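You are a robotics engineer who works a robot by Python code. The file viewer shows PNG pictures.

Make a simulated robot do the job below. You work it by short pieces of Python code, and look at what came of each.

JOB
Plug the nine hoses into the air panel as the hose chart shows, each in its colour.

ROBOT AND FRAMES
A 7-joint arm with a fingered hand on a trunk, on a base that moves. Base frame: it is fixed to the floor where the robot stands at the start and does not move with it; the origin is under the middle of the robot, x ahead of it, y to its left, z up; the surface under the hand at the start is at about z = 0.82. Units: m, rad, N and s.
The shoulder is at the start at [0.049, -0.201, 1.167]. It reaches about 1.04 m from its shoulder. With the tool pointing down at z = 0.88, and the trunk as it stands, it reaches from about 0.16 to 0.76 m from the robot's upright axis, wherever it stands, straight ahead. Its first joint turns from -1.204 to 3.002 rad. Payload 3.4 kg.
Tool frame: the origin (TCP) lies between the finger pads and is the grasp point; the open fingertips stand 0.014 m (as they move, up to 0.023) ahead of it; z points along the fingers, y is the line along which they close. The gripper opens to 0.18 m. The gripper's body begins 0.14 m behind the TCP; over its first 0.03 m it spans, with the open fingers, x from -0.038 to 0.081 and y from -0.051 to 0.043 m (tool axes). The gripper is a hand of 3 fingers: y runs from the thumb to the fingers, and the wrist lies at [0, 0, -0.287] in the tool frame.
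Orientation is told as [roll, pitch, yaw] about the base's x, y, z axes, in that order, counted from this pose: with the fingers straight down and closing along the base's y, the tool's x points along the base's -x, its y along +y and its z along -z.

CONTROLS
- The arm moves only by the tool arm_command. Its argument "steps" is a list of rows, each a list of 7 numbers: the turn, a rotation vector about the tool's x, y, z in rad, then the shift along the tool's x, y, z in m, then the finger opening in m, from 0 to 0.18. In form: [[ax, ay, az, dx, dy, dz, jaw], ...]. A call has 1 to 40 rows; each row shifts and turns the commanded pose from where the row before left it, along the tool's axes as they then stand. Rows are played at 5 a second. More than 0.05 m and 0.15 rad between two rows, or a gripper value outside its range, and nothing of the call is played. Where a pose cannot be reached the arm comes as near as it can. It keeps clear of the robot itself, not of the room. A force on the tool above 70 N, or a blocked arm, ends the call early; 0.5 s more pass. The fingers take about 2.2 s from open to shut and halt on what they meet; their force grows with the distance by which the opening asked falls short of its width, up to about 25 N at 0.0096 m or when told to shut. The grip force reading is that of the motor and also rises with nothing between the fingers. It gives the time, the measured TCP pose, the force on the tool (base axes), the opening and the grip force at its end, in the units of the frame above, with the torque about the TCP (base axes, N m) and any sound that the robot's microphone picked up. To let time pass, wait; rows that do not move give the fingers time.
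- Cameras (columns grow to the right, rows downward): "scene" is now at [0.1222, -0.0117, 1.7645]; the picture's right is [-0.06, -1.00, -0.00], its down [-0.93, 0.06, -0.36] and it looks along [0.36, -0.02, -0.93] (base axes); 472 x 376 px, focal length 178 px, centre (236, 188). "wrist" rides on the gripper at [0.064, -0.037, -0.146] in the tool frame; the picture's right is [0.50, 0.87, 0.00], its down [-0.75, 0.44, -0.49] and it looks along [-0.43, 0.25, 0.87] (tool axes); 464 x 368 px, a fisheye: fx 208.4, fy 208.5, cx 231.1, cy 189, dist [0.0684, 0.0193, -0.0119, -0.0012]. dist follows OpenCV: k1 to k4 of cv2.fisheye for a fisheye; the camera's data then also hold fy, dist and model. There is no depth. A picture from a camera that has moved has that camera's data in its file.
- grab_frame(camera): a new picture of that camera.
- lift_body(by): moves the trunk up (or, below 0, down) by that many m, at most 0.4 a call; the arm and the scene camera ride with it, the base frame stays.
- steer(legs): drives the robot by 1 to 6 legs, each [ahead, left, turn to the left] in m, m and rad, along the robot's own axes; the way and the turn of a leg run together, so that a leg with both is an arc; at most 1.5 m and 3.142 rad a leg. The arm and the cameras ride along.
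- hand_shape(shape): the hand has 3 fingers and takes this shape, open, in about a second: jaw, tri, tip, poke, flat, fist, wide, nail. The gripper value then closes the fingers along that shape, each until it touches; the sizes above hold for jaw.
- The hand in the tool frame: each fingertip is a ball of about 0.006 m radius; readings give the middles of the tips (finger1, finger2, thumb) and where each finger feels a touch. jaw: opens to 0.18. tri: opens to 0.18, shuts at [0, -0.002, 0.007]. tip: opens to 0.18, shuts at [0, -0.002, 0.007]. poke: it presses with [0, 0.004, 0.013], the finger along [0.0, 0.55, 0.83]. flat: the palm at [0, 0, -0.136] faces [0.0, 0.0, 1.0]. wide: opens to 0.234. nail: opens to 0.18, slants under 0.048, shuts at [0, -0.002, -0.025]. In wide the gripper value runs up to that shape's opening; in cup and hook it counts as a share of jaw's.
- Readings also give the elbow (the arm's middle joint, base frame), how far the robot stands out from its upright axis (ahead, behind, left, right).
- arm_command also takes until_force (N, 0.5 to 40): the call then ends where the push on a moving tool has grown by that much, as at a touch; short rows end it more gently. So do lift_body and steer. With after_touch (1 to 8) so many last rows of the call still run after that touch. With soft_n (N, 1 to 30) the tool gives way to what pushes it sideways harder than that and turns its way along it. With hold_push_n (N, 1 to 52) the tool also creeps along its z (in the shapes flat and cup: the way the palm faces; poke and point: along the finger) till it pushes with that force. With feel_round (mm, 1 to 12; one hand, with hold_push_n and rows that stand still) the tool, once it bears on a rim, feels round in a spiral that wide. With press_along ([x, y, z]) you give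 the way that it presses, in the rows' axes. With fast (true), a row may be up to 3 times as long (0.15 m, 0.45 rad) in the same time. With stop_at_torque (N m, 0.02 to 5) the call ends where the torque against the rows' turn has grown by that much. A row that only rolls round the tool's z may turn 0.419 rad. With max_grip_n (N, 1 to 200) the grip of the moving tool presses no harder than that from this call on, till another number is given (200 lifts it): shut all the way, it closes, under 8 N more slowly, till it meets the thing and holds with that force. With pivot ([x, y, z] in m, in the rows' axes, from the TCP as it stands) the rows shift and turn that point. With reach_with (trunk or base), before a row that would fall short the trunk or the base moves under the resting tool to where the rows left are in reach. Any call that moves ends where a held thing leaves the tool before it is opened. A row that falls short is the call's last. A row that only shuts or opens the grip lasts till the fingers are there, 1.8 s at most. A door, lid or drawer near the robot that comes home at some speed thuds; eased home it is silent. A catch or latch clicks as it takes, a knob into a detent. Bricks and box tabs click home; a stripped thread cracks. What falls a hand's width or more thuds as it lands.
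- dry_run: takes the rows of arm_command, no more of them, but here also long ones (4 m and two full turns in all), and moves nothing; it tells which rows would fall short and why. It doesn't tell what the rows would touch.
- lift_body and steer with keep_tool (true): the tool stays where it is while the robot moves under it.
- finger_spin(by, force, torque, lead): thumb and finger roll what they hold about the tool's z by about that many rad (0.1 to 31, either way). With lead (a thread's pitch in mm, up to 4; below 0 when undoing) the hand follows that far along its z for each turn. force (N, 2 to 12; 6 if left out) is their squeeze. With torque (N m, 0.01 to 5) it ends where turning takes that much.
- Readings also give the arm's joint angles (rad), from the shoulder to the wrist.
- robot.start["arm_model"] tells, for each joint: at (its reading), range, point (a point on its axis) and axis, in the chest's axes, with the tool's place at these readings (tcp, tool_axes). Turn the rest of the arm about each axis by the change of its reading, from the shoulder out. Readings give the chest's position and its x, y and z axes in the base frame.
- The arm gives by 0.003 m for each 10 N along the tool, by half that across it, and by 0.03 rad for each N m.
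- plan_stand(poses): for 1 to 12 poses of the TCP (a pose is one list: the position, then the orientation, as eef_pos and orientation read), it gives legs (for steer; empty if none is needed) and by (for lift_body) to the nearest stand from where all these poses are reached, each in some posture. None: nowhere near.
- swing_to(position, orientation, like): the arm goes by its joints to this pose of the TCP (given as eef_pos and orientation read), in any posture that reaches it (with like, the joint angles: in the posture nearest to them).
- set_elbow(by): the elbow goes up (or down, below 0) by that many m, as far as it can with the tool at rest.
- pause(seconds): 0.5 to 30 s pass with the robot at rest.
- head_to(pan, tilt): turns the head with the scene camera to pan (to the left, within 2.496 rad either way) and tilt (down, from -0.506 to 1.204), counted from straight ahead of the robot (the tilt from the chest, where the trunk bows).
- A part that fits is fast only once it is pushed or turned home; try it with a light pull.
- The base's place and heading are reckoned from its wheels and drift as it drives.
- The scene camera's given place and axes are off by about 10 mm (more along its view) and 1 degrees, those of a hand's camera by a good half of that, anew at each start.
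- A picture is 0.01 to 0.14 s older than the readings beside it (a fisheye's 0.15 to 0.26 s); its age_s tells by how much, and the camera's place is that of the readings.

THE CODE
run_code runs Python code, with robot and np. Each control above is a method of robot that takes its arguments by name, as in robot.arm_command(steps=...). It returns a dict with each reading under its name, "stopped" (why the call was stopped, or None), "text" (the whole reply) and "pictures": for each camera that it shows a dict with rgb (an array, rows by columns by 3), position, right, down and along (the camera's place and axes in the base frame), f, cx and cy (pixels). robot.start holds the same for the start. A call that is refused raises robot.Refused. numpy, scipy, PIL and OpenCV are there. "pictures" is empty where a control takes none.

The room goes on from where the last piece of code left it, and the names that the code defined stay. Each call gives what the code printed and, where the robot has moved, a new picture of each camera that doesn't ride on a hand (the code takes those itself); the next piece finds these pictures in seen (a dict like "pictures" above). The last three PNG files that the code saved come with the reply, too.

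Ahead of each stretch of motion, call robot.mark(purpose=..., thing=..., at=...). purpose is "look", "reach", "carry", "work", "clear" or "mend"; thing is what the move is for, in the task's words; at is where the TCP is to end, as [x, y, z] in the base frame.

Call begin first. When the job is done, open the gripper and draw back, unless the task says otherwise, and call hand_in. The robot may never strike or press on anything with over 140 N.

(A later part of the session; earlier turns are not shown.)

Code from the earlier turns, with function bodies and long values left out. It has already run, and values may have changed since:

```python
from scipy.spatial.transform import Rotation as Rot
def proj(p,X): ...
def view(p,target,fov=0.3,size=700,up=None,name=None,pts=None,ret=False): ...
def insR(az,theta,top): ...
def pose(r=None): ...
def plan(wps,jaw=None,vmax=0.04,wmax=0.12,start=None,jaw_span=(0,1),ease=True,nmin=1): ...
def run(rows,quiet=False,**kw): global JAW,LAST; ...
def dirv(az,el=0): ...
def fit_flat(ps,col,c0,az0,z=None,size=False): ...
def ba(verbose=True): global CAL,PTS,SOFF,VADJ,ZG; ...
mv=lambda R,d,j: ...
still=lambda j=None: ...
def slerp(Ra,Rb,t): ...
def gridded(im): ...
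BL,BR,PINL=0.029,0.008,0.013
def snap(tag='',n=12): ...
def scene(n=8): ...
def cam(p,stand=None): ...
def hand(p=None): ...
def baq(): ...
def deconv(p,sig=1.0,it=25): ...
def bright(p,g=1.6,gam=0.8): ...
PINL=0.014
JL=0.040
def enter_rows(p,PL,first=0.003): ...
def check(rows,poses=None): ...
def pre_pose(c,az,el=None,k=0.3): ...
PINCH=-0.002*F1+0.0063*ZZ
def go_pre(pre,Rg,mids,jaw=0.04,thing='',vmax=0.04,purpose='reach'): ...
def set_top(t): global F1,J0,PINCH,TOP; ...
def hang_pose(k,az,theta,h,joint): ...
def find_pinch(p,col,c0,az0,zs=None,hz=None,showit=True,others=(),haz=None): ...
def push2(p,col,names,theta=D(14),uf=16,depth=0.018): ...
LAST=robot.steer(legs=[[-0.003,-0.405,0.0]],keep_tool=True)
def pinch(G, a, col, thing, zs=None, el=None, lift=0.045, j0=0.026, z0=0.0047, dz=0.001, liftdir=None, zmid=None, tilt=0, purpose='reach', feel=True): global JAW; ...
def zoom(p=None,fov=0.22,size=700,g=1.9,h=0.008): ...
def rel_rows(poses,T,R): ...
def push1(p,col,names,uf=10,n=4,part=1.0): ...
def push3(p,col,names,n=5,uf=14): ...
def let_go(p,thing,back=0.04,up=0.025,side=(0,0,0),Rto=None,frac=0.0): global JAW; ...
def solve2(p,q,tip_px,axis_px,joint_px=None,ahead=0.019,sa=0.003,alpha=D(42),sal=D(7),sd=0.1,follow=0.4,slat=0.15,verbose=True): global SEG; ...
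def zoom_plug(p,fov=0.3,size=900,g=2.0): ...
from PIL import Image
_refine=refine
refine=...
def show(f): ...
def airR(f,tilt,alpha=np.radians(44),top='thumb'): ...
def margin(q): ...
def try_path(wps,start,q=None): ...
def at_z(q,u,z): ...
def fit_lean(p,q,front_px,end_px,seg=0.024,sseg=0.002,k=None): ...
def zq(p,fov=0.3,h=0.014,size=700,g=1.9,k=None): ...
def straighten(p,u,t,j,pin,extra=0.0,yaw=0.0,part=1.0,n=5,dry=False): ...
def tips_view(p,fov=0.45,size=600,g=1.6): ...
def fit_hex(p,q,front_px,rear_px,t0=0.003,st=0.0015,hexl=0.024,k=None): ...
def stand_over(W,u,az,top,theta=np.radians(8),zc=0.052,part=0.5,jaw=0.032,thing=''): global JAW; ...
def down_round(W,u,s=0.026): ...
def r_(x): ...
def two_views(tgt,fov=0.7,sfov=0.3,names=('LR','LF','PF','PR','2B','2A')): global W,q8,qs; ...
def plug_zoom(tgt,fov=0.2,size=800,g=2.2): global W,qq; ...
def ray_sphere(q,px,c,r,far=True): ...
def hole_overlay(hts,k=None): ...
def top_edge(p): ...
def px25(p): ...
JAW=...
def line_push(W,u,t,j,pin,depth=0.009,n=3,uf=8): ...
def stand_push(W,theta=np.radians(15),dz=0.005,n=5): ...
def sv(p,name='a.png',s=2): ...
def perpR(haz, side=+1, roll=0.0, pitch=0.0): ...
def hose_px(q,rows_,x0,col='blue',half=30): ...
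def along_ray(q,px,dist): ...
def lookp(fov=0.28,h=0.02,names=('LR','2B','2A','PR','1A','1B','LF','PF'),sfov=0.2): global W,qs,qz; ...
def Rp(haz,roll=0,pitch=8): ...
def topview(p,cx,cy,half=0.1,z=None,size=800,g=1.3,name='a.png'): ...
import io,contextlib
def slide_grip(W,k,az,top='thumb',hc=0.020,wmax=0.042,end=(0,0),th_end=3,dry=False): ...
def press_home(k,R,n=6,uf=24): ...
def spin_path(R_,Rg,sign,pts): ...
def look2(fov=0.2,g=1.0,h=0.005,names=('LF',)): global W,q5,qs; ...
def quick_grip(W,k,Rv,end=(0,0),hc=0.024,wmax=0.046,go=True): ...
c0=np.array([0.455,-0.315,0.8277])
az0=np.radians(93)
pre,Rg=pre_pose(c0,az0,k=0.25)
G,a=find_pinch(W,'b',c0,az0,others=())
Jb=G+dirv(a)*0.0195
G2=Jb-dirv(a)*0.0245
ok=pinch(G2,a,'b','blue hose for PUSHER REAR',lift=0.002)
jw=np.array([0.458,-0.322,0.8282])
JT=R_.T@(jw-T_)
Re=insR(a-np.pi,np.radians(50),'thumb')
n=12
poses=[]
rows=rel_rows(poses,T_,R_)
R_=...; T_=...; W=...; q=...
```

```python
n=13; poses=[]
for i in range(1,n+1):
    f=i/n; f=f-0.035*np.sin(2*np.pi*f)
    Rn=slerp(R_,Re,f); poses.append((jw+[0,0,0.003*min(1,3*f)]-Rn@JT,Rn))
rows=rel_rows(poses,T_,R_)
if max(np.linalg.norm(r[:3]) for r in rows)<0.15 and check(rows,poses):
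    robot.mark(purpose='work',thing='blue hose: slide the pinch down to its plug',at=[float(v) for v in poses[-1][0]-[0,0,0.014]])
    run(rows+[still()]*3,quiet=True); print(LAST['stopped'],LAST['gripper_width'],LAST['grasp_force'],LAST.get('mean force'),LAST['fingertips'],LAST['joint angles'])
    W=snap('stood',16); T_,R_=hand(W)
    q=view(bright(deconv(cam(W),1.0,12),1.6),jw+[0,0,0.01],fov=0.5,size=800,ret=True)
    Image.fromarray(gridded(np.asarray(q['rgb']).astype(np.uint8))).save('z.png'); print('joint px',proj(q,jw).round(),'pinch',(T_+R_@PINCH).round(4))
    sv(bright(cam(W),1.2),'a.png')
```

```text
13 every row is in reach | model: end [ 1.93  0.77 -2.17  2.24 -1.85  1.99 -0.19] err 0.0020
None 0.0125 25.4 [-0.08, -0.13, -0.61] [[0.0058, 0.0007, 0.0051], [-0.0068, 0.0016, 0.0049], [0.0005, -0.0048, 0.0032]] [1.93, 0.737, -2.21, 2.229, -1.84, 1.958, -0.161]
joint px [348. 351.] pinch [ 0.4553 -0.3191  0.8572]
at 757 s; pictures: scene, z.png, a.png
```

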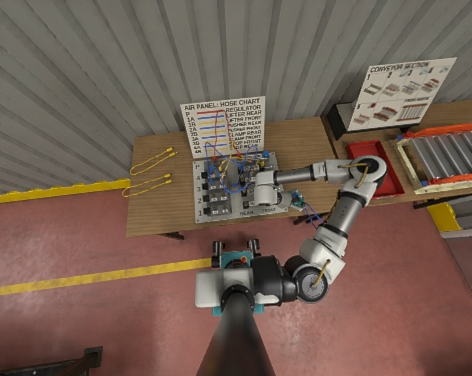

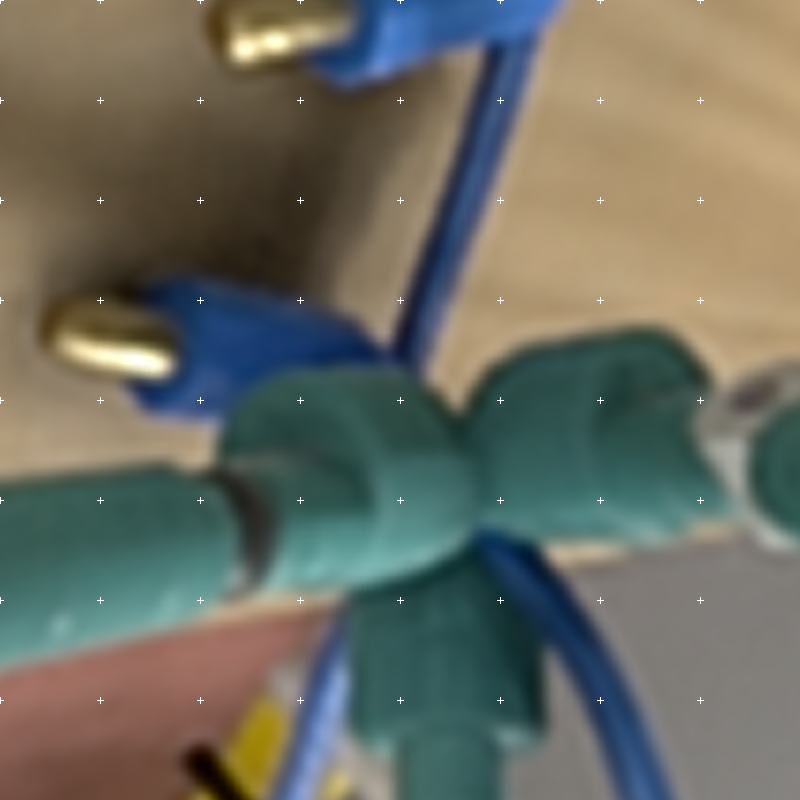

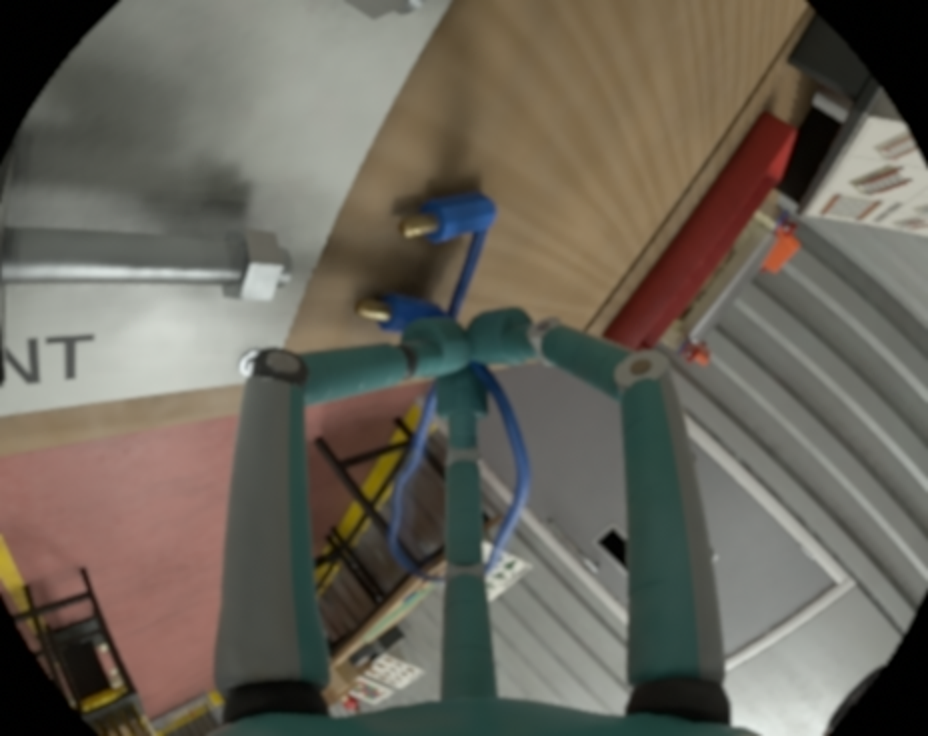

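```python
def stat(): 
    T,R=hand(); print(LAST['stopped'],'w',LAST['gripper_width'],LAST['grasp_force'],'F',LAST.get('mean force') or LAST['contact_force'],LAST['fingertips'],'touch',LAST.get('touch'),'pinch',(T+R@PINCH).round(4),LAST.get('heard'))
run([mv(R_,[0,0,-0.002],JAW)]*4+[still()]*3,quiet=True,until_force=15); stat()
W=snap('pressed',16); T_,R_=hand(W)
q=view(bright(deconv(cam(W),1.0,12),1.6),jw+[0,0,0.01],fov=0.5,size=800,ret=True)
Image.fromarray(gridded(np.asarray(q['rgb']).astype(np.uint8))).save('z.png'); print('joint px',proj(q,jw).round())
```

```text
None w 0.0125 24.7 F [0.03, -0.05, 0.61] [[0.0055, 0.0025, 0.0049], [-0.0068, 0.0016, 0.0049], [0.0005, -0.0048, 0.0032]] touch None pinch [ 0.4553 -0.3191  0.8572] None
joint px [346. 349.]
at 759 s; pictures: scene, z.png
```

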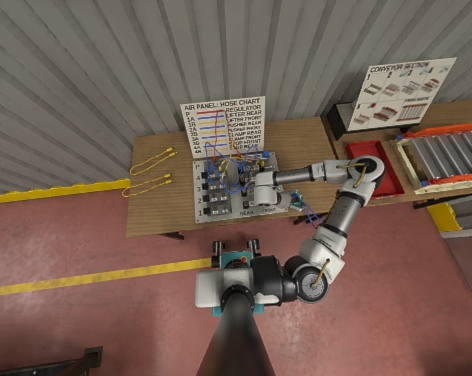

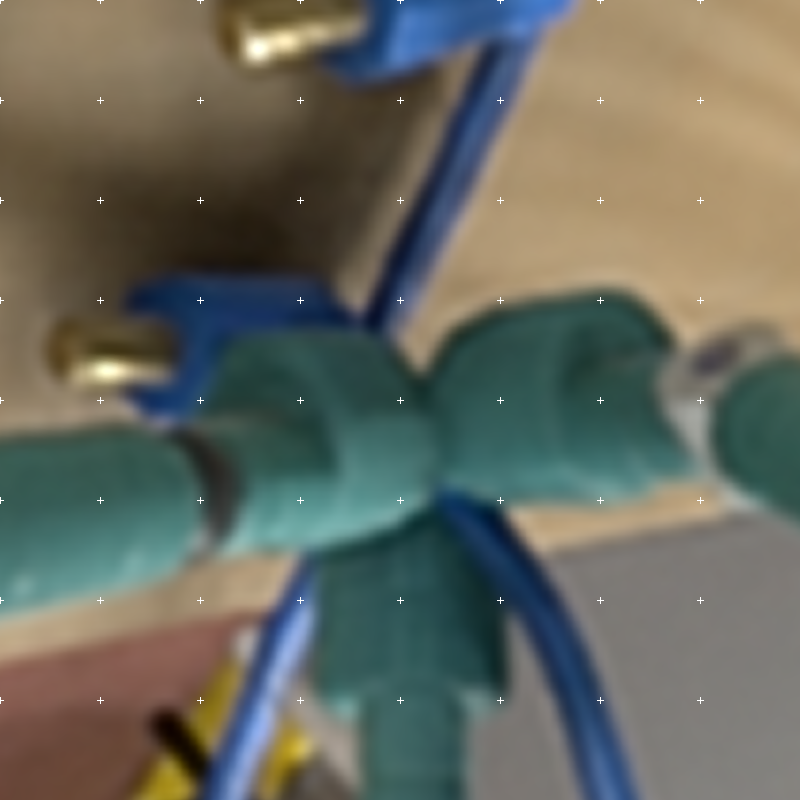

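```python
def stat(): 
    T,R=pose(); print(LAST['stopped'],'w',LAST['gripper_width'],LAST['grasp_force'],'F',LAST.get('mean force') or LAST['contact_force'],LAST['fingertips'],'touch',LAST.get('touch'),'pinch',(T+R@PINCH).round(4),LAST.get('heard'))
stat()
run([mv(R_,[0,0,-0.002],JAW)]*3+[still()]*3,quiet=True,until_force=15); stat()
W=snap('pressed',16); T_,R_=hand(W)
q=view(bright(deconv(cam(W),1.0,12),1.6),jw+[0,0,0.01],fov=0.5,size=800,ret=True)
Image.fromarray(gridded(np.asarray(q['rgb']).astype(np.uint8))).save('z.png'); print('joint px',proj(q,jw).round())
```

```text
None w 0.0125 24.7 F [0.03, -0.05, 0.61] [[0.0055, 0.0025, 0.0049], [-0.0068, 0.0016, 0.0049], [0.0005, -0.0048, 0.0032]] touch None pinch [ 0.455  -0.3202  0.8493] None
None w 0.0121 25.1 F [-0.15, -0.27, 7.18] [[0.0055, 0.0025, 0.0049], [-0.0074, 0.0033, 0.0045], [0.0002, -0.0046, 0.0026]] touch None pinch [ 0.4553 -0.3198  0.8464] None
joint px [345. 348.]
at 760 s; pictures: scene, z.png
```

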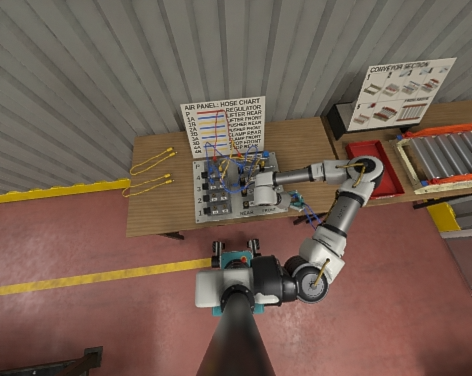

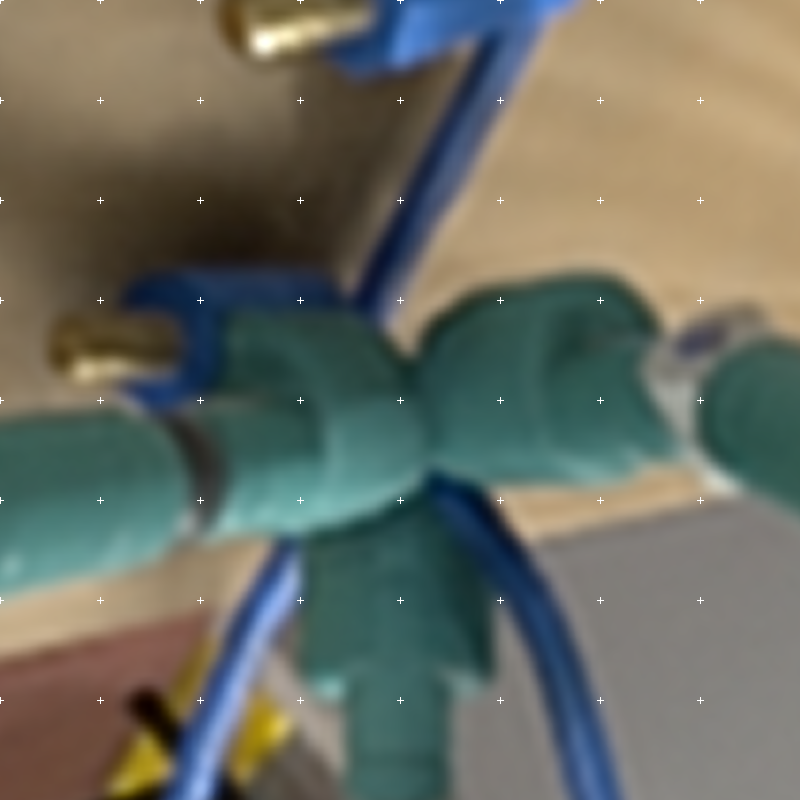

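```python
J0=np.array([0.001,-0.0165,0.018]); PORT='PR'; HELD=None
T_,R_=hand(W)
for hd,th in ((-87,45),(-100,45),(-100,40),(-115,40),(-75,48)):
    pe,Re=hang_pose('PR',np.radians(hd),np.radians(th),0.016,J0)
    wps=[(T_+[0,0,0.06],slerp(R_,Re,0.15)),(np.array([0.458,-0.24,0.965]),slerp(R_,Re,0.5)),(np.array([0.46,-0.1,0.985]),slerp(R_,Re,0.85)),(pe+[0,0,0.012],Re),(pe,Re)]
    qq,e,m=try_path(wps,(T_,R_)); print(hd,th,qq.round(2),round(e,4),round(m,2))
```

```text
-87 45 [ 2.23 -0.01 -2.1   1.83 -1.13  1.76 -0.08] 0.0 0.08
-100 45 [ 2.19  0.02 -2.13  1.73 -1.05  1.8   0.01] 0.0 0.08
-100 40 [ 2.19  0.09 -2.09  1.79 -1.07  1.76  0.02] 0.0 0.08
-115 40 [ 2.14  0.14 -2.11  1.7  -0.99  1.79  0.16] 0.0 0.08
-75 48 [ 2.27 -0.08 -2.09  1.91 -1.21  1.74 -0.15] 0.0 0.09
at 760 s; pictures: none, as the robot has not moved
```

```python
pe,Re=hang_pose('PR',np.radians(-98),np.radians(46),0.016,J0)
wps=[(T_+[0,0,0.06],slerp(R_,Re,0.15)),(np.array([0.458,-0.24,0.975]),slerp(R_,Re,0.5)),(np.array([0.458,-0.1,1.01]),slerp(R_,Re,0.85)),(pe+[-0.002,-0.004,0.025],Re),(pe,Re)]
rows,poses=plan(wps,start=(T_,R_),vmax=0.028,wmax=0.11)
if check(rows,poses):
    robot.mark(purpose='carry',thing='blue hose to PUSHER REAR',at=[float(v) for v in pe])
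    run(rows+[still()]*3,quiet=True); stat()
    W=snap('over PR',16); refine(W,['PR','PF','LF','LR','2B','1B'])
    qz=zoom_plug(W); sv(bright(cam(W),1.2),'a.png')
    S=scene(8); Image.fromarray(view(bright(cam(S),1.1),np.array([0.5,-0.1,0.92]),fov=0.8,size=900,up=(1,0,0))).save('b.png')
```

```text
17 every row is in reach | model: end [ 2.2  -0.01 -2.14  1.74 -1.05  1.79 -0.01] err 0.0000
None w 0.0118 25.8 F [-0.34, 0.05, -0.47] [[0.0055, 0.0025, 0.0049], [-0.0079, 0.0015, 0.0045], [0.0002, -0.0046, 0.0026]] touch None pinch [ 0.4591 -0.0339  0.9569] None
ports ['PF', 'LF', '2B', '1B'] adj [ 0.9 -0.5  0.1 -3.3 -1.  -0.4] rms px 0.15
hole [243. 274.] expected ball [371. 374.] joint [700. 690.]
at 764 s; pictures: scene, z.png, a.png, b.png
```

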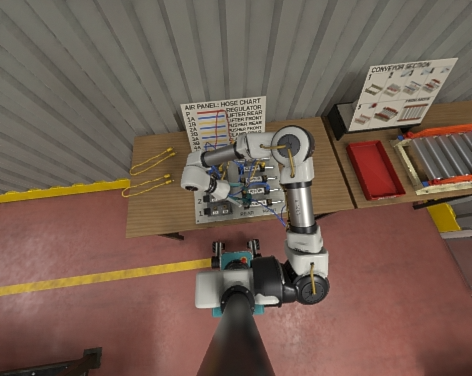

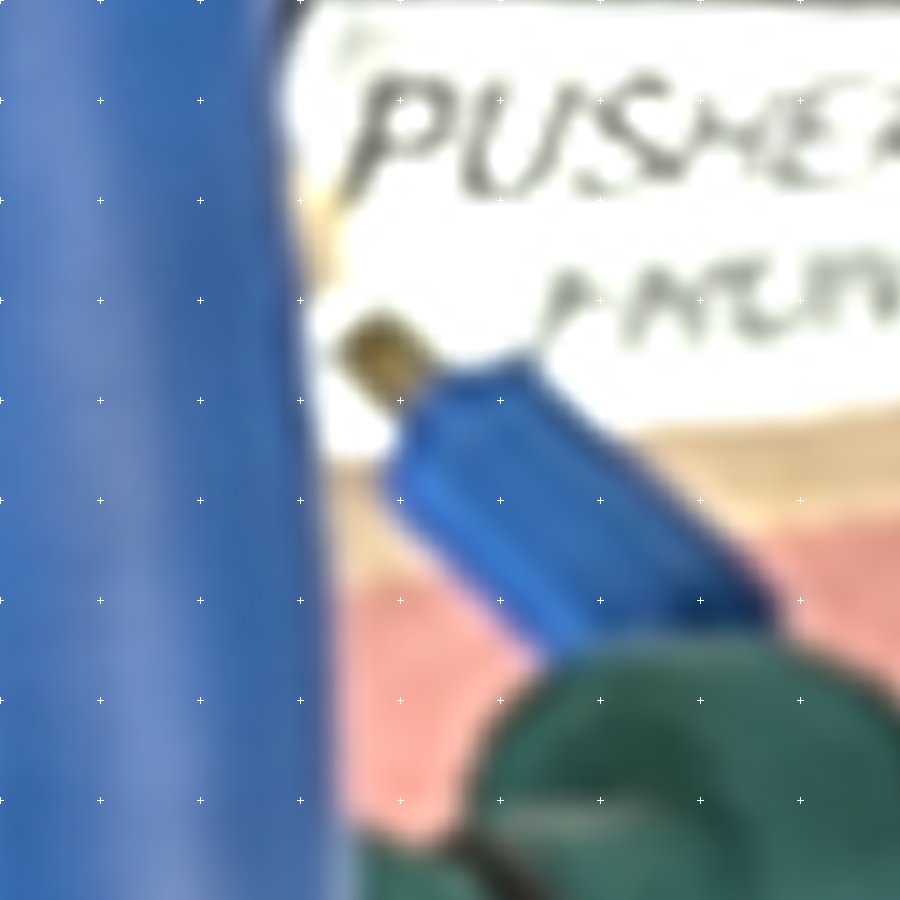

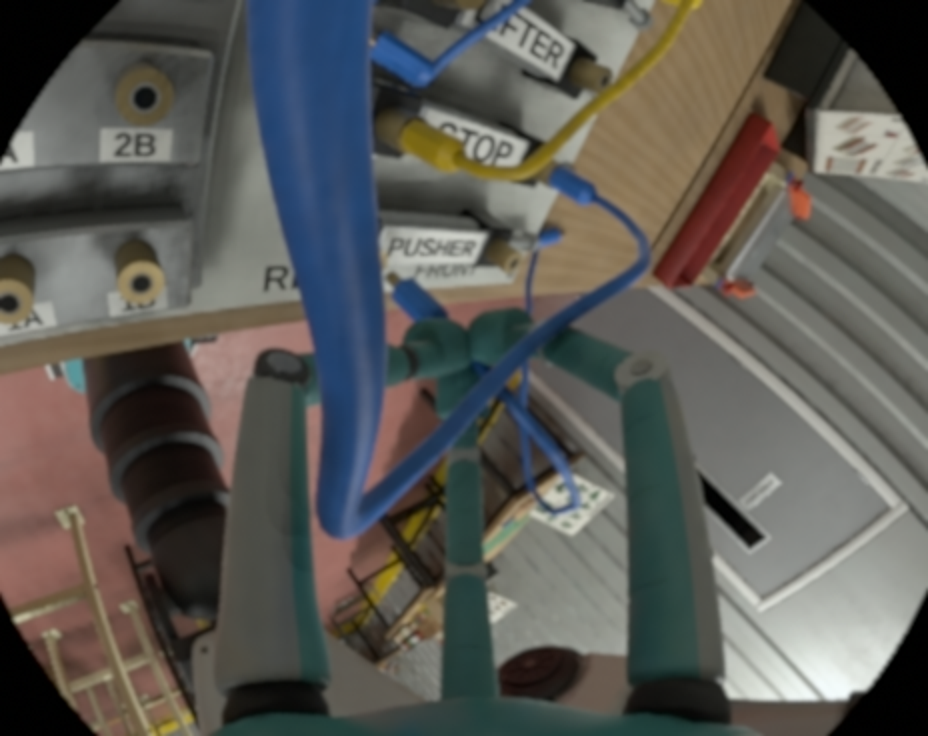

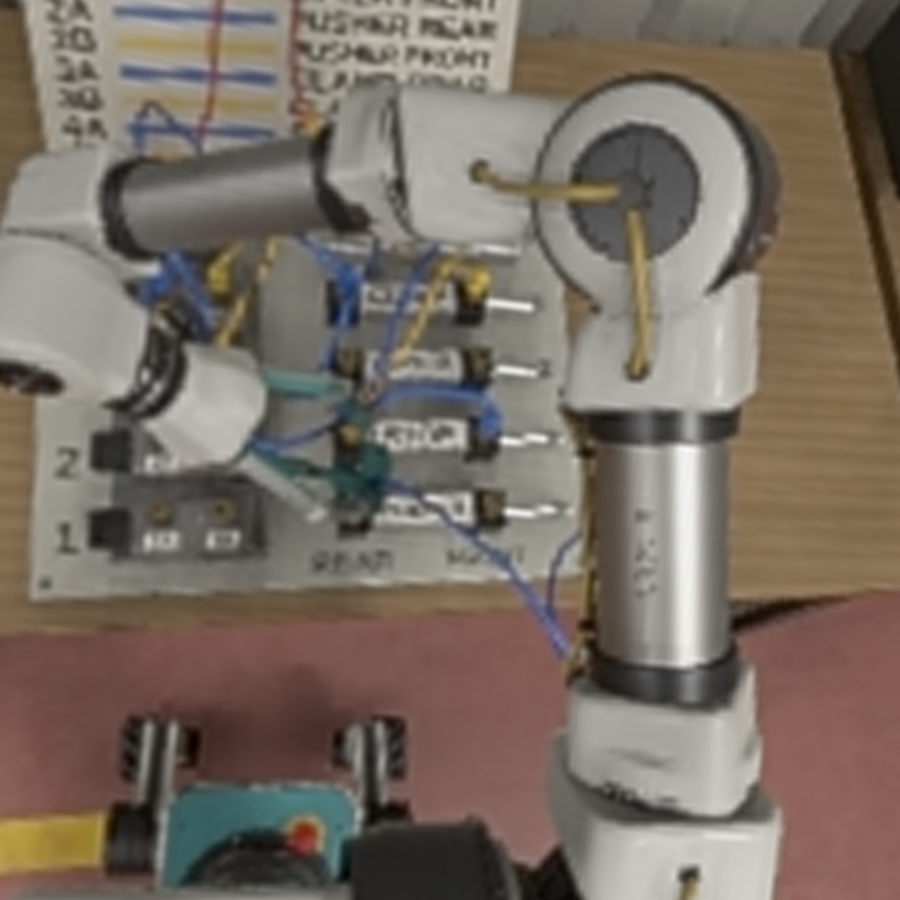

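```python
PL=solve2(W,qz,np.array([377,349.]),np.array([668,625.]),ahead=0.0225,follow=0.3,alpha=np.radians(53),sal=np.radians(8))
T_,R_=hand(W); pw=T_+R_@PINCH; j=PL[0]-PL[1]*(JL-PINL-BL/2)
print('joint-port',((j-PTS[PORT])*1000).round(1),'pinch-port',((pw-PTS[PORT])*1000).round(1),'cam',((np.array(qz['position'])-PTS[PORT])*1000).round(),'JT',(R_.T@(j-T_)*1000).round(1))
print([(proj(qz,PTS[PORT]+np.eye(3)[i]*0.001)-proj(qz,PTS[PORT])).round(1).tolist() for i in range(3)])
b=io.StringIO()
with contextlib.redirect_stdout(b): show(_refine)
print(b.getvalue()[:2500])
```

```text
seg 22.8 mm alpha 52 lat 0.08 seg dir [ 0.09  0.09 -0.99] dir [ 0.026  0.038 -0.999] tip-port [ 2.1 -1.9 12.2] sd [1.7 2.7 2.8] cost 0.3
joint-port [ 1.  -3.4 52.2] pinch-port [-1.1 -5.5 74.7] cam [ 85. 130. 155.] JT [  1.7 -15.9  20.3]
[[4.1, -11.9], [-11.0, -0.3], [7.0, 6.7]]
refine
None: make_cell:p make_cell:obs
4: L0 =>obs
5: p .pop 'adj' None call2
6: names copy pop_jump_if_true:to L1 PORTN get_iter for_iter:to L7 =>k
7: k USED contains_op pop_jump_if_false:to L3 jump_backward:to L2
8: find_port p PTS k binary_subscr search ('search',) call3 =>f
9: f pop_jump_if_not_none:to L4 jump_backward:to L2 f 2 binary_subscr minsc compare_op:bool(>) pop_jump_if_true:to L5 jump_backward:to L2 f 3 binary_subscr 0.7 compare_op:bool(>) pop_jump_if_true:to L6 jump_backward:to L2 obs .append ('k', 'f') 1 binary_subscr T2 call1 jump_backward:to L2
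6: end_for
10: len obs call1 1 compare_op:bool(<) pop_jump_if_false:to L9
11: verbose pop_jump_if_false:to L8 print 'no ports' call1
12: return_const:None
13: obs p T2 <code> make_function set_function_attribute:closure =>r
14: least_squares r np .zeros 6 call1 0.001 'soft_l1' ('x_scale', 'loss') call4 =>('s', 's') .x p 'adj' =>None
15: verbose pop_jump_if_false:to L12 print 'ports' obs get_iter k _ swap L0 swap get_iter for_iter:to L11 unpack_sequence =>('k', '_') k list_append jump_backward:to L10 end_for swap =>_ =>k 'adj' s .x 1000 * .round 1 call1 'rms px' np .sqrt s .fun None -6 binary_slice 2 ** .mean call0 call1 0.3 * .round 2 call1 call6 return_const:None return_const:None
None: swap
15: swap =>_ =>k reraise
at 764 s; pictures: none, as the robot has not moved
```

```python
JT=R_.T@(j-T_); J0=JT
pe,Re=hang_pose('PR',np.radians(-101),np.radians(41),0.0065,JT); pe=pe+[-0.0005,-0.0005,0]
rows,poses=plan([(pe,Re)],start=(T_,R_),vmax=0.004,wmax=0.04)
if check(rows,poses):
    robot.mark(purpose='work',thing='blue plug into PUSHER REAR',at=[float(v) for v in pe-[0,0,0.025]])
    run(rows+[still()]*3,quiet=True); stat()
    W=snap('over PR',16); refine(W,['PR','PF','2B','1B'])
    HELD=None; qz=zoom_plug(W)
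```

```text
5 every row is in reach | model: end [ 2.19  0.08 -2.1   1.78 -1.07  1.76  0.04] err 0.0000
None w 0.0119 25.4 F [-0.06, 0.09, 0.01] [[0.0055, 0.0025, 0.0049], [-0.0079, 0.0015, 0.0045], [0.0002, -0.0046, 0.0026]] touch None pinch [ 0.4585 -0.0333  0.9512] None
ports ['PR', 'PF', '1B'] adj [ 0.9  0.4 -0.2 -1.  -0.7 -0.7] rms px 0.22
hole [319. 303.] expected ball [381. 376.] joint [669. 685.]
at 766 s; pictures: scene, z.png
```

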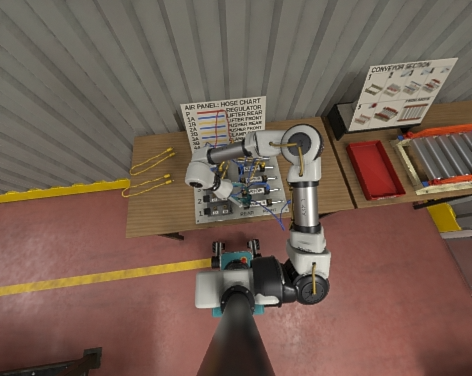

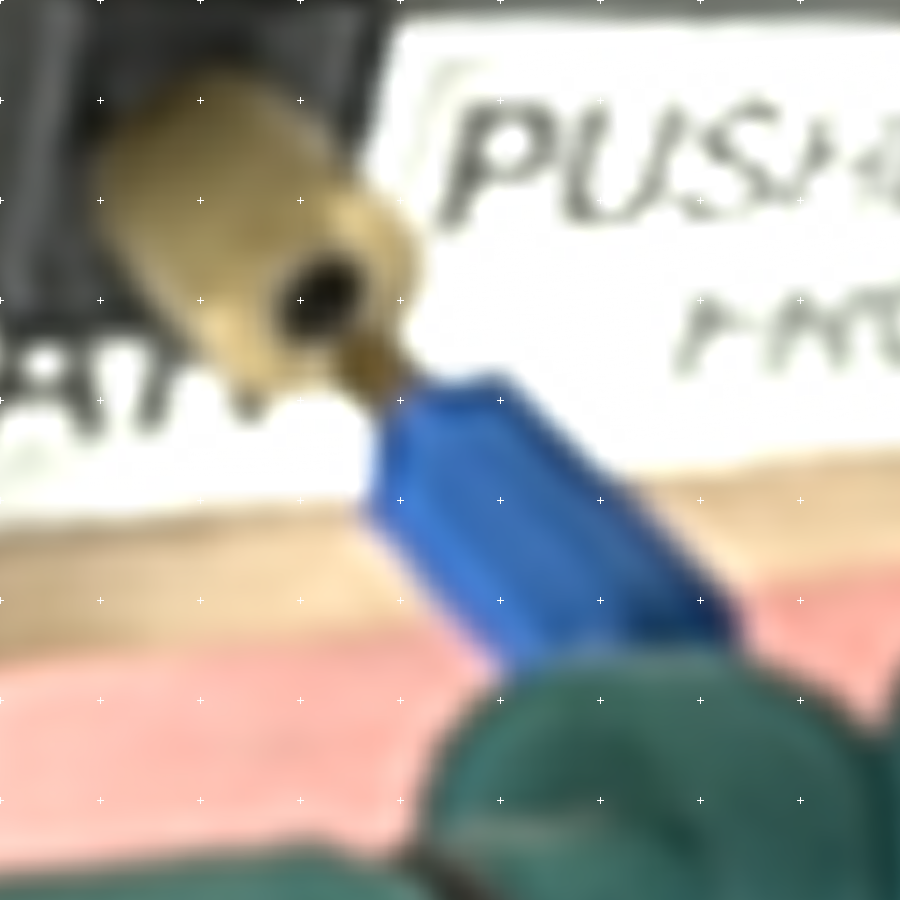

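```python
import inspect,time
def show_(f):
    try:
        show(f)
    except Exception as e:
        print('ERR',e)
for f in [solve2,enter_rows,push1,push2,push3,let_go,run,zoom_plug,zoom,stat]:
    show_(f)
```

```text
a', 'R') T2 L1 ('T', 'R') T2 0.006 False ('start', 'vmax', 'ease') call4 unpack_sequence =>('r1', '_')
8: plan ('b', 'R') T2 b 0 0 first L3 - R T2 L2 ('a', 'R') T2 0.002 False ('start', 'vmax', 'ease') call4 unpack_sequence =>('r2', '_')
9: r1 still call0 L1 + r2 + return_value
push1
7: hand p call1 unpack_sequence =>('T', 'R') PTS PORT binary_subscr =>('Pp', 'T') R PINCH @ + Pp - =>v np .cross v np .linalg .norm v call1 / L0 (0, 0, 1.0) call2 part * =>ax print 'lean' np .degrees np .linalg .norm ax call1 call1 .round 1 call1 v 1000 * .round 1 call1 call3
8: L0 =>poses
9: (1, 2, 3) get_iter for_iter:to L2 =>i
10: Rot .from_rotvec ('ax', 'i') * 3 / call1 .as_matrix call0 =>('M', 'poses') .append ('Pp', 'M') ('T', 'Pp') - @ + 0 0 0.0011 i * L3 - ('M', 'R') @ T2 call1 jump_backward:to L1
9: end_for
11: rel_rows ('poses', 'T') R call3 mv poses -1 binary_subscr 1 binary_subscr L0 (0, 0, -0.002) JAW call3 L1 n * + =>rows
12: check rows call1 pop_jump_if_true:to L3 p return_value
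13: run rows still call0 still call0 L2 + True uf ('quiet', 'until_force') call3 print LAST 'stopped' binary_subscr LAST .get 'mean force' call1 LAST 'contact_force' binary_subscr LAST 'gripper_width' binary_subscr LAST 'grasp_force' binary_subscr 'HEARD' LAST .get 'heard' call1 call7
14: LAST .get 'heard' call1 'snap' compare_op:bool(==) pop_jump_if_false:to L4 USED .add PORT call1
15: prog PORT ' push' + ('names', 'col') ('names', 'col') call3 =>W hand W call1 unpack_sequence =>('T', 'R') print 'pinch-port' ('T', 'R') PINCH @ + PTS PORT binary_subscr - 1000 * .round 1 call1 LAST 'fingertips' binary_subscr call3 W return_value
push2
2: hand p call1 unpack_sequence =>('T', 'R') ('T', 'R') PINCH @ + =>('pw', 'R') None None build_slice 2 T2 binary_subscr =>z np .arctan2 z 1 binary_subscr z 0 binary_subscr call2 =>az np .arccos z 2 binary_subscr unary_negative call1 =>th np .cross z L0 (0, 0, -1.0) call2 =>('ax', 'ax') np .linalg .norm ax call1 /= =>ax
3: L0 =>rows 4 =>('n', 'T') R =>Rp =>Tp
4: range 1 n 1 + call2 get_iter for_iter:to L2 =>i
5: Rot .from_rotvec ('ax', 'th') theta - * i * n / call1 .as_matrix call0 R @ =>Rn pw 0 0 -0.001 i * L3 + Rn PINCH @ - =>Tn
6: rows .append L0 Rot .from_matrix Rp .T Rn @ call1 .as_rotvec call0 Rp .T Tn Tp - @ JAW list_append call1 Tn Rn =>Rp =>Tp jump_backward:to L1
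4: end_for
7: rows get_iter r v swap L0 swap get_iter for_iter:to L6 =>r r get_iter v swap L0 swap get_iter for_iter:to L5 =>v float v call1 list_append jump_backward:to L4 end_for swap =>v list_append jump_backward:to L3 end_for swap =>v =>r mv Rp L0 (0, 0, -0.002) JAW call3 L1 int depth 0.002 / call1 * + =>rows
8: check rows call1 pop_jump_if_true:to L7 p return_value
9: run rows still call0 still call0 L2 + True uf ('quiet', 'until_force') call3 print LAST 'stopped' binary_subscr LAST .get 'mean force' call1 LAST 'contact_force' binary_subscr LAST 'gripper_width' binary_subscr LAST 'grasp_force' binary_subscr 'HEARD' LAST .get 'heard' call1 call7
10: LAST .get 'heard' call1 'snap' compare_op:bool(==) pop_jump_if_false:to L8 USED .add PORT call1
11: prog PORT ' push' + ('names', 'col') ('names', 'col') call3 =>W hand W call1 unpack_sequence =>('T', 'R') print 'pinch-port' ('T', 'R') PINCH @ + PTS PORT binary_subscr - 1000 * .round 1 call1 LAST 'fingertips' binary_subscr call3 W return_value
None: swap
7: swap =>v reraise
None: swap
7: swap =>v =>r reraise
push3
2: hand p call1 unpack_sequence =>('T', 'R')
3: run mv R L0 (0, 0, -0.002) JAW call3 L1 n * still call0 still call0 L2 + True uf ('quiet', 'until_force') call3 print LAST 'stopped' binary_subscr LAST .get 'mean force' call1 LAST 'contact_force' binary_subscr LAST 'gripper_width' binary_subscr LAST 'grasp_force' binary_subscr 'HEARD' LAST .get 'heard' call1 call7
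4: LAST .get 'heard' call1 'snap' compare_op:bool(==) pop_jump_if_false:to L1 USED .add PORT call1
5: prog PORT ' push' + ('names', 'col') ('names', 'col') call3 =>W hand W call1 unpack_sequence =>('T', 'R') print 'pinch-port' ('T', 'R') PINCH @ + PTS PORT binary_subscr - 1000 * .round 1 call1 LAST 'fingertips' binary_subscr call3 W return_value
let_go
3: hand p call1 unpack_sequence =>('T', 'R') max 0 LAST .get 'mean force' call1 copy pop_jump_if_true:to L1 LAST 'contact_force' binary_subscr 2 binary_subscr call2 0.0003 * =>fz
4: mv R 0 0 fz 0.001 + L3 0.022 call3 mv ('R', 'R') None None build_slice 2 T2 binary_subscr unary_negative 0.005 * L0 (0, 0, 0.002) + 0.036 call3 L2 =>r1 0.036 =>JAW T L0 (0, 0, 0.003) + R None None build_slice 2 T2 binary_subscr 0.005 * - =>T1
5: ('T1', 'R') None None build_slice 2 T2 binary_subscr back * - 0 0 up L3 + np .array side call1 + =>('a', 'Rto') pop_jump_if_not_none:to L2 R jump_forward:to L3 slerp ('R', 'Rto') frac call3 =>Rn
6: plan ('T1', 'R') None None build_slice 2 T2 binary_subscr back * 0.55 * - 0 0 up 0.3 * L3 + slerp ('R', 'Rn') 0.2 call3 T2 ('a', 'Rn') T2 L2 ('T1', 'R') T2 0.022 0.12 ('start', 'vmax', 'wmax') call4 unpack_sequence =>('rows', '_')
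7: check ('r1', 'rows') + call1 pop_jump_if_true:to L4 return_const:None
8: robot .mark 'clear' ('thing', 'a') get_iter v swap L0 swap get_iter for_iter:to L6 =>v float v call1 list_append jump_backward:to L5 end_for swap =>v ('purpose', 'thing', 'at') call3 run ('r1', 'rows') + still call0 L1 2 * + True ('quiet',) call2 print LAST 'stopped' binary_subscr LAST 'eef_pos' binary_subscr LAST .get 'heard' call1 LAST 'joint angles' binary_subscr call4
9: snap 'released' 8 call2 =>W refine W call1 W return_value
None: swap
8: swap =>v reraise
run
41: range 0 len rows call1 40 call3 get_iter for_iter:to L3 =>i
42: robot .arm_command () 'steps' ('rows', 'i') i 40 + binary_slice build_map kw dict_merge call1 =>LAST ('rows', 'i') i 40 + binary_slice -1 binary_subscr 6 binary_subscr =>JAW
43: LAST 'stopped' binary_subscr pop_jump_if_true:to L2 jump_backward:to L1 jump_forward:to L4
41: end_for
44: quiet pop_jump_if_true:to L5 print '\n' .join <code> make_function LAST 'text' binary_subscr .split '\n' call1 get_iter call0 call1 call1
45: LAST return_value
zoom_plug
11: hand p call1 unpack_sequence =>('T', 'R') snap 'zoom' 24 call2 =>Wz
12: p .get 'adj' call1 pop_jump_if_none:to L1 p 'adj' binary_subscr Wz 'adj' =>None
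13: HELD pop_jump_if_none:to L2 ('T', 'R') tip_of HELD call1 @ + jump_forward:to L3 ('T', 'R') J0 @ + L0 (0, 0, -0.04) + =>tip HELD pop_jump_if_none:to L4 R HELD 1 binary_subscr @ jump_forward:to L5 np .array L0 (0, 0, -1.0) call1 =>d
14: view bright deconv cam Wz call1 1.0 12 call3 g call2 ('tip', 'd') 0.012 * - ('fov', 'size') True ('ret',) call5 =>qz Image .fromarray gridded qz 'rgb' binary_subscr call1 call1 .save 'z.png' call1
15: print 'hole' proj qz PTS PORT binary_subscr call2 .round call0 'expected ball' proj ('qz', 'tip') d 0.002 * - call2 .round call0 'joint' proj ('qz', 'tip') d JL * - call2 .round call0 call6 qz return_value
zoom
4: snap 'zoom' 24 call2 =>Wz
5: p pop_jump_if_none:to L1 p .get 'adj' call1 pop_jump_if_none:to L1 p 'adj' binary_subscr Wz 'adj' =>None
6: view bright deconv cam Wz call1 1.0 12 call3 g call2 PTS PORT binary_subscr 0 0 h L3 + ('fov', 'size') True ('ret',) call5 =>qz Image .fromarray gridded qz 'rgb' binary_subscr call1 call1 .save 'z.png' call1
7: print 'hole px' proj qz PTS PORT binary_subscr call2 .round call0 'per mm x,y,z' range 3 call1 get_iter i swap L0 swap get_iter for_iter:to L3 =>i proj qz PTS PORT binary_subscr np .eye 3 call1 i binary_subscr 0.001 * + call2 proj qz PTS PORT binary_subscr call2 - .round 1 call1 .tolist call0 list_append jump_backward:to L2 end_for swap =>i call4 qz return_value
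None: swap
7: swap =>i reraise
stat
2: pose call0 unpack_sequence =>('T', 'R') print LAST 'stopped' binary_subscr 'w' LAST 'gripper_width' binary_subscr LAST 'grasp_force' binary_subscr 'F' LAST .get 'mean force' call1 copy pop_jump_if_true:to L1 LAST 'contact_force' binary_subscr LAST 'fingertips' binary_subscr 'touch' LAST .get 'touch' call1 'pinch' ('T', 'R') PINCH @ + .round 4 call1 LAST .get 'heard' call1 call12 return_const:None
at 766 s; pictures: none, as the robot has not moved
```

```python
PL=solve2(W,qz,[368,363],[625,650],ahead=0.0228,follow=0.3,alpha=np.radians(52))
print(PL)
Image.fromarray(gridded(qz['rgb'])).save('z.png')
```

```text
<lambda> (R, d, j)
<lambda> (j=None)
seg 22.9 mm alpha 52 lat 0.04 seg dir [ 0.07  0.17 -0.98] dir [ 0.047  0.038 -0.998] tip-port [0.2 0.8 6.8] sd [1.7 2.3 2.8] cost 0.2
(array([ 0.46151035, -0.02872626,  0.91753137]), array([ 0.04714135,  0.03792748, -0.99816792]))
at 766 s; pictures: z.png
```

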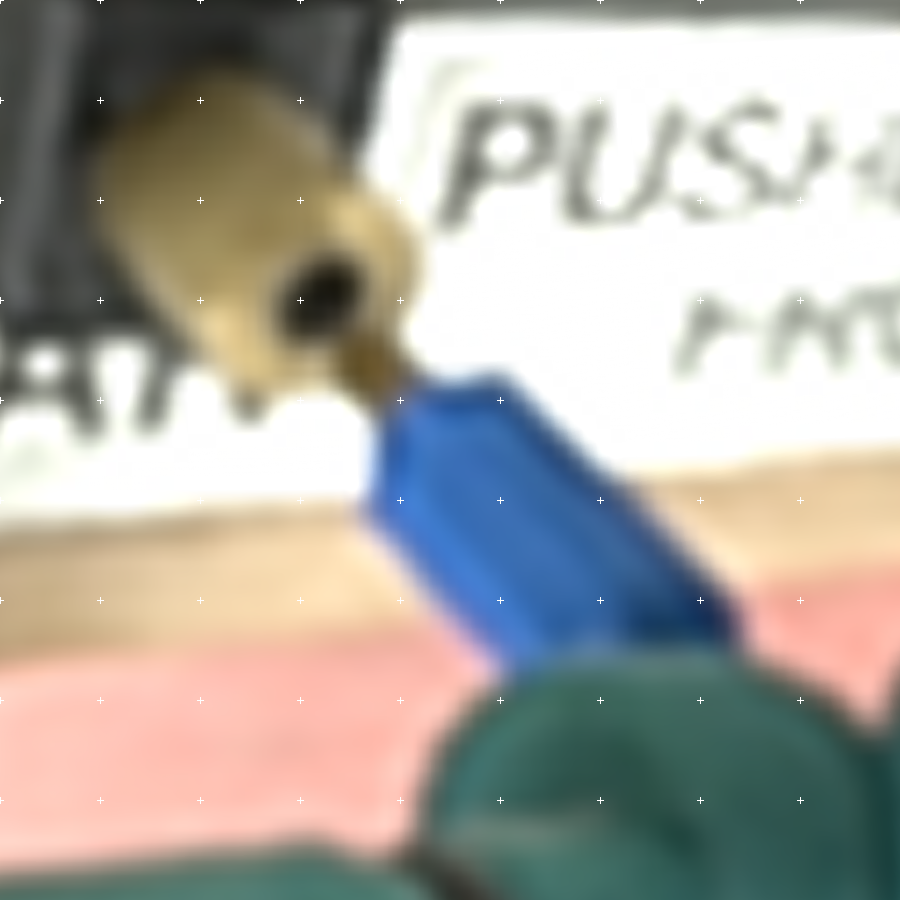

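```python
rows=enter_rows(W,PL,first=0.005)
print(np.round(rows,4))
if check(rows):
    T,R=pose()
    robot.mark(purpose='work',thing='blue hose plug into PUSHER REAR',at=[float(v) for v in T+[0,0,-0.012]])
    run(rows+[still(),still()],quiet=True,until_force=6); stat()
    qz2=zoom(W,fov=0.3,size=900,h=0.012)
```

```text
[[ 0.      0.     -0.      0.0015 -0.0038  0.0009  0.003 ]
 [ 0.      0.      0.      0.      0.      0.      0.003 ]
 [ 0.      0.     -0.     -0.0007  0.0004  0.0017  0.003 ]
 [ 0.      0.      0.     -0.0006  0.0002  0.0018  0.003 ]
 [ 0.      0.      0.     -0.0004 -0.0004  0.0018  0.003 ]
 [ 0.      0.      0.     -0.     -0.0012  0.0015  0.003 ]
 [ 0.      0.      0.      0.     -0.0012  0.0014  0.003 ]
 [ 0.      0.      0.      0.     -0.0012  0.0014  0.003 ]]
8 every row is in reach
None w 0.0119 25.2 F [-0.36, -0.69, 4.9] [[0.0074, 0.0023, 0.0051], [-0.0079, 0.0015, 0.0045], [0.0002, -0.0046, 0.0026]] touch None pinch [ 0.4567 -0.0341  0.9396] None
hole px [365. 359.] per mm x,y,z [[4.1, -12.2], [-11.8, -0.0], [6.9, 7.3]]
at 768 s; pictures: scene, z.png
```

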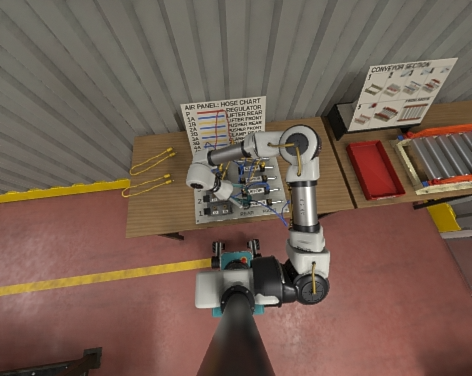

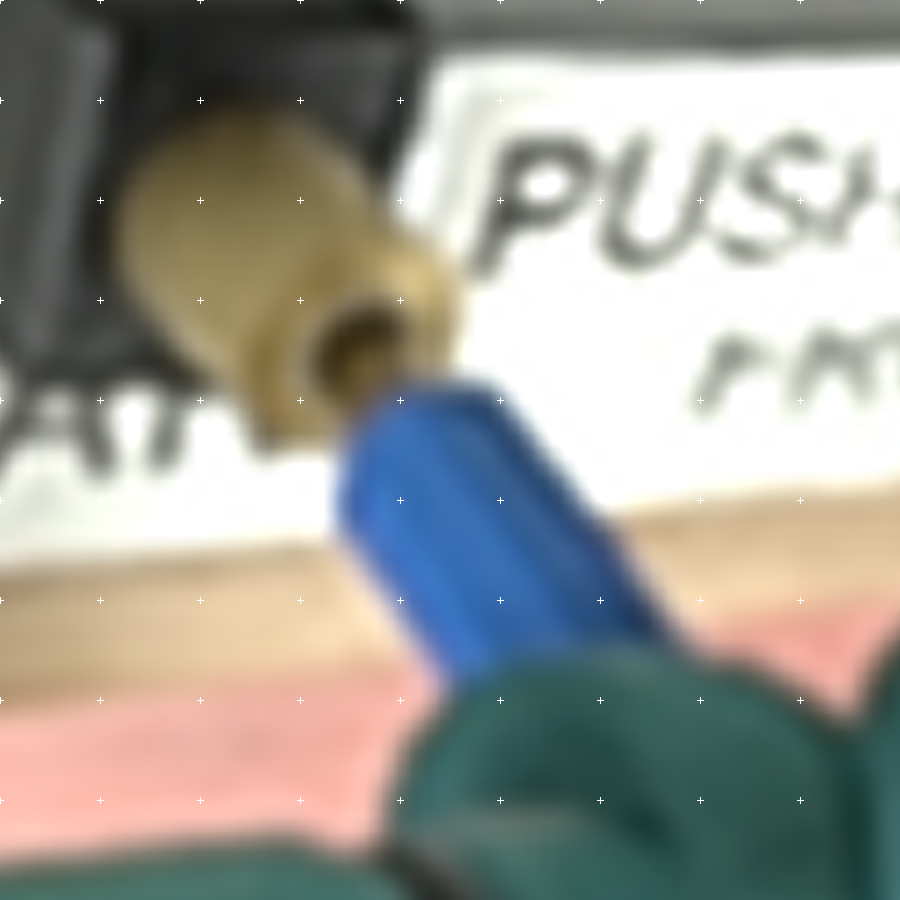

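```python
T,R=pose()
pw=T+R@PINCH
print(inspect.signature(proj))
Pp=np.array(PTS['PR'])
sd0=np.array([0.07,0.17,-0.98]);sd0/=np.linalg.norm(sd0)
Jw=pw+0.0229*sd0
print('joint-port',(Jw-Pp)*1000)
for s in (0,0.3,0.5,0.7,0.8,1):
    print(s,proj(qz2,Pp+s*(Jw-Pp)).round(),proj(qz2,Pp+s*np.array([0,0,0.035])).round())
print('pinch px',proj(qz2,pw).round(), 'los',(Pp-qz2['position'])/np.linalg.norm(Pp-qz2['position']))
Wn=snap('x',16); 
Image.fromarray(bright(Wn,1.5)['rgb'] if isinstance(bright(Wn,1.5),dict) else bright(Wn,1.5)).resize((928,736),Image.LANCZOS).save('a.png')
```

```text
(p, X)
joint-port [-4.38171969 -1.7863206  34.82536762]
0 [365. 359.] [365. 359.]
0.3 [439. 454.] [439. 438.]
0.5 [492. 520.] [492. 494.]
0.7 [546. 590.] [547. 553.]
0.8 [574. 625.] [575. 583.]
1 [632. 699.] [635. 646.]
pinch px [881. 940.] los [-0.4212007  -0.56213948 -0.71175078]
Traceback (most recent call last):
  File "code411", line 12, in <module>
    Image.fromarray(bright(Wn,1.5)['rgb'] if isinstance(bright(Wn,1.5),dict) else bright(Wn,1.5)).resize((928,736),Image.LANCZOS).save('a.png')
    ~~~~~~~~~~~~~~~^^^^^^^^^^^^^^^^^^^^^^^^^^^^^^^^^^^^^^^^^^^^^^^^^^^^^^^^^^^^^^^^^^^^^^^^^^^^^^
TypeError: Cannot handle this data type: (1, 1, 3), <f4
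at 768 s; pictures: none, as the robot has not moved
```

```python
def straight_push(Jw,sdir,k,n=4,uf=9,frac=1.0,extra=np.zeros(3),dz=0.0008,L=None):
    T,R=pose(); Pp=np.array(PTS[k])
    tgt=np.array([0,0,-1.0]); ax=np.cross(sdir,tgt); ang=np.arcsin(np.linalg.norm(ax)); ax=ax/np.linalg.norm(ax)*ang*frac
    Jt=Pp+np.array([0,0,np.linalg.norm(Jw-Pp)])+extra
    poses=[]
    for i in range(1,5):
        M=Rot.from_rotvec(ax*i/4).as_matrix()
        Ji=Jw+(Jt-Jw)*i/4+np.array([0,0,-dz*i])
        poses.append((Ji+M@(T-Jw),M@R))
    rows=rel_rows(poses,T,R)+[mv(poses[-1][1],[0,0,-0.002],JAW)]*n
    return rows,poses
rows,poses=straight_push(Jw,sd0,'PR',n=3,extra=np.array([0,-0.0005,0]))
print(np.round(rows,4)); Tn,Rn=poses[-1]; print('theta',np.degrees(np.arccos(-Rn[2,2])),'pinch-port',(Tn+Rn@PINCH-Pp)*1000)
print(check(rows))
run(rows+[still(),still()],quiet=True,until_force=7); stat()
T,R=pose(); print('pinch-port',((T+R@PINCH-Pp)*1000).round(1),'theta',np.degrees(np.arccos(-R[2,2])))
qz2=zoom(W,fov=0.35,size=900,h=0.014)
```

```text
[[-0.0455 -0.007  -0.0058  0.0013 -0.0018 -0.0005  0.003 ]
 [-0.0455 -0.007  -0.0058  0.0013 -0.0018 -0.0006  0.003 ]
 [-0.0455 -0.007  -0.0058  0.0013 -0.0018 -0.0006  0.003 ]
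 [-0.0455 -0.007  -0.0058  0.0013 -0.0018 -0.0007  0.003 ]
 [ 0.      0.      0.      0.0001 -0.0016  0.0012  0.003 ]
 [ 0.      0.      0.      0.0001 -0.0016  0.0012  0.003 ]
 [ 0.      0.      0.      0.0001 -0.0016  0.0012  0.003 ]]
theta 51.60278810279917 pinch-port [ 0.        -0.5       54.8453644]
7 every row is in reach
True
None w 0.0118 25.4 F [0.37, 0.54, 5.45] [[0.0074, 0.0023, 0.0051], [-0.0079, 0.0015, 0.0045], [-0.0006, -0.0028, 0.0019]] touch None pinch [ 0.4627 -0.0283  0.9315] None
pinch-port [-0.   0.1 49.2] theta 51.60628655326629
hole px [341. 344.] per mm x,y,z [[4.2, -10.1], [-9.2, 1.4], [7.5, 7.3]]
at 771 s; pictures: scene, z.png
```

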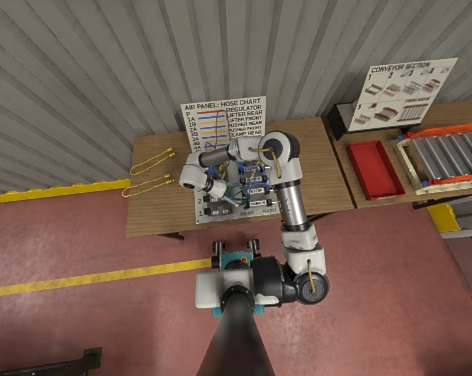

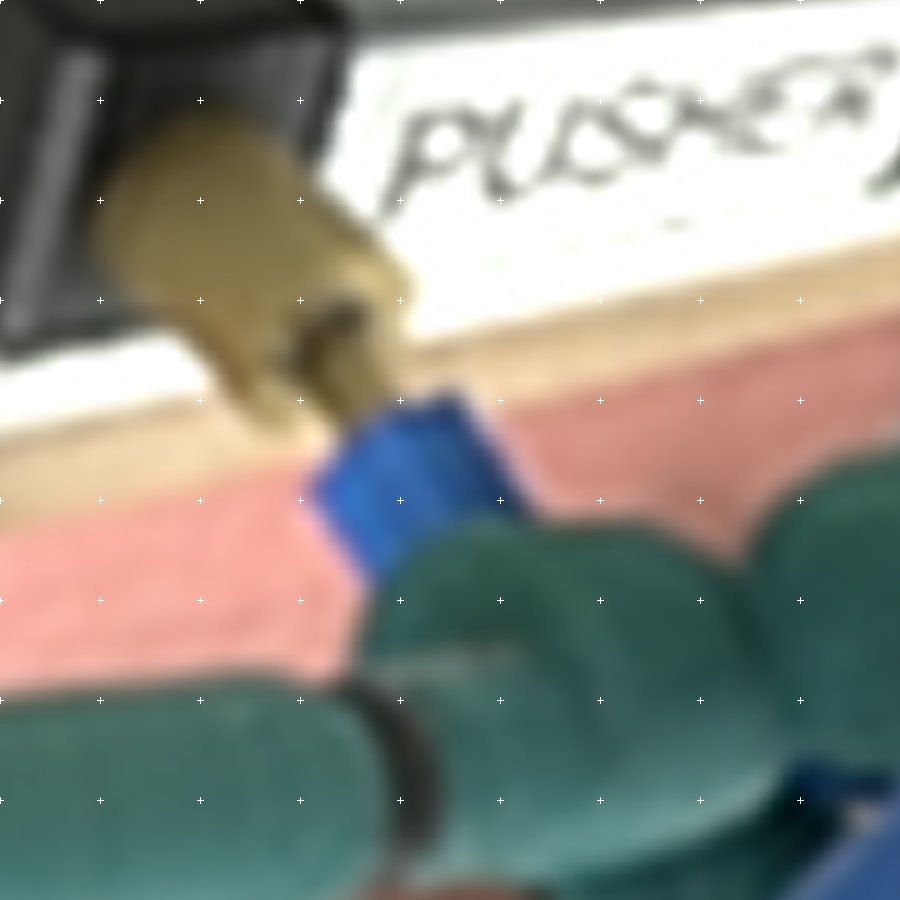

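```python
Wn=snap('x',24); Wn['adj']=W.get('adj')
T,R=pose()
q=view(bright(deconv(cam(Wn),1.0,12),1.9),T+R@PINCH+np.array([0,0,-0.015]),fov=0.75,size=900,ret=True)
Image.fromarray(gridded(q['rgb'])).save('a.png')
print(LAST['text'])
for h in (0,0.01,0.02,0.03,0.035,0.049):
    print(h,proj(q,Pp+[0,0,h]).round())
```

```text
clock: 770.3
eef_pos: [0.464, -0.0223, 0.9338]
orientation: [0.9, -0.042, 2.943]
contact_force: [0.6, 0.4, 4.6]
mean force: [0.37, 0.54, 5.45]
wrist_torque: [-0.01, 0.07, 0.03]
gripper_width: 0.0118
grasp_force: 25.4
shape: jaw
fingertips: [[0.0074, 0.0023, 0.0051], [-0.0079, 0.0015, 0.0045], [-0.0006, -0.0028, 0.0019]]
joint angles: [2.121, -0.086, -2.204, 1.628, -1.018, 1.843, -0.009]
elbow: [0.4989, -0.1015, 1.3061]
joints allow a turn about the tool's z of: [3.316, -2.967]
trunk travel left (down, up): [-0.268, 0.274]
robot x, y, heading: [0.0942, 0.0423, -0.01]
stands out: [0.534, 0.286, 0.261, 0.268]
chest position: [0.1287, 0.0402, 1.1615]
chest axes: [[0.9943, -0.0032, -0.1065], [0.0033, 1.0, 0.0012], [0.1065, -0.0015, 0.9943]]
head pan, tilt: [-0.065, 1.201]
0 [325. 325.]
0.01 [360. 360.]
0.02 [396. 396.]
0.03 [434. 433.]
0.035 [454. 453.]
0.049 [511. 510.]
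at 771 s; pictures: a.png
```

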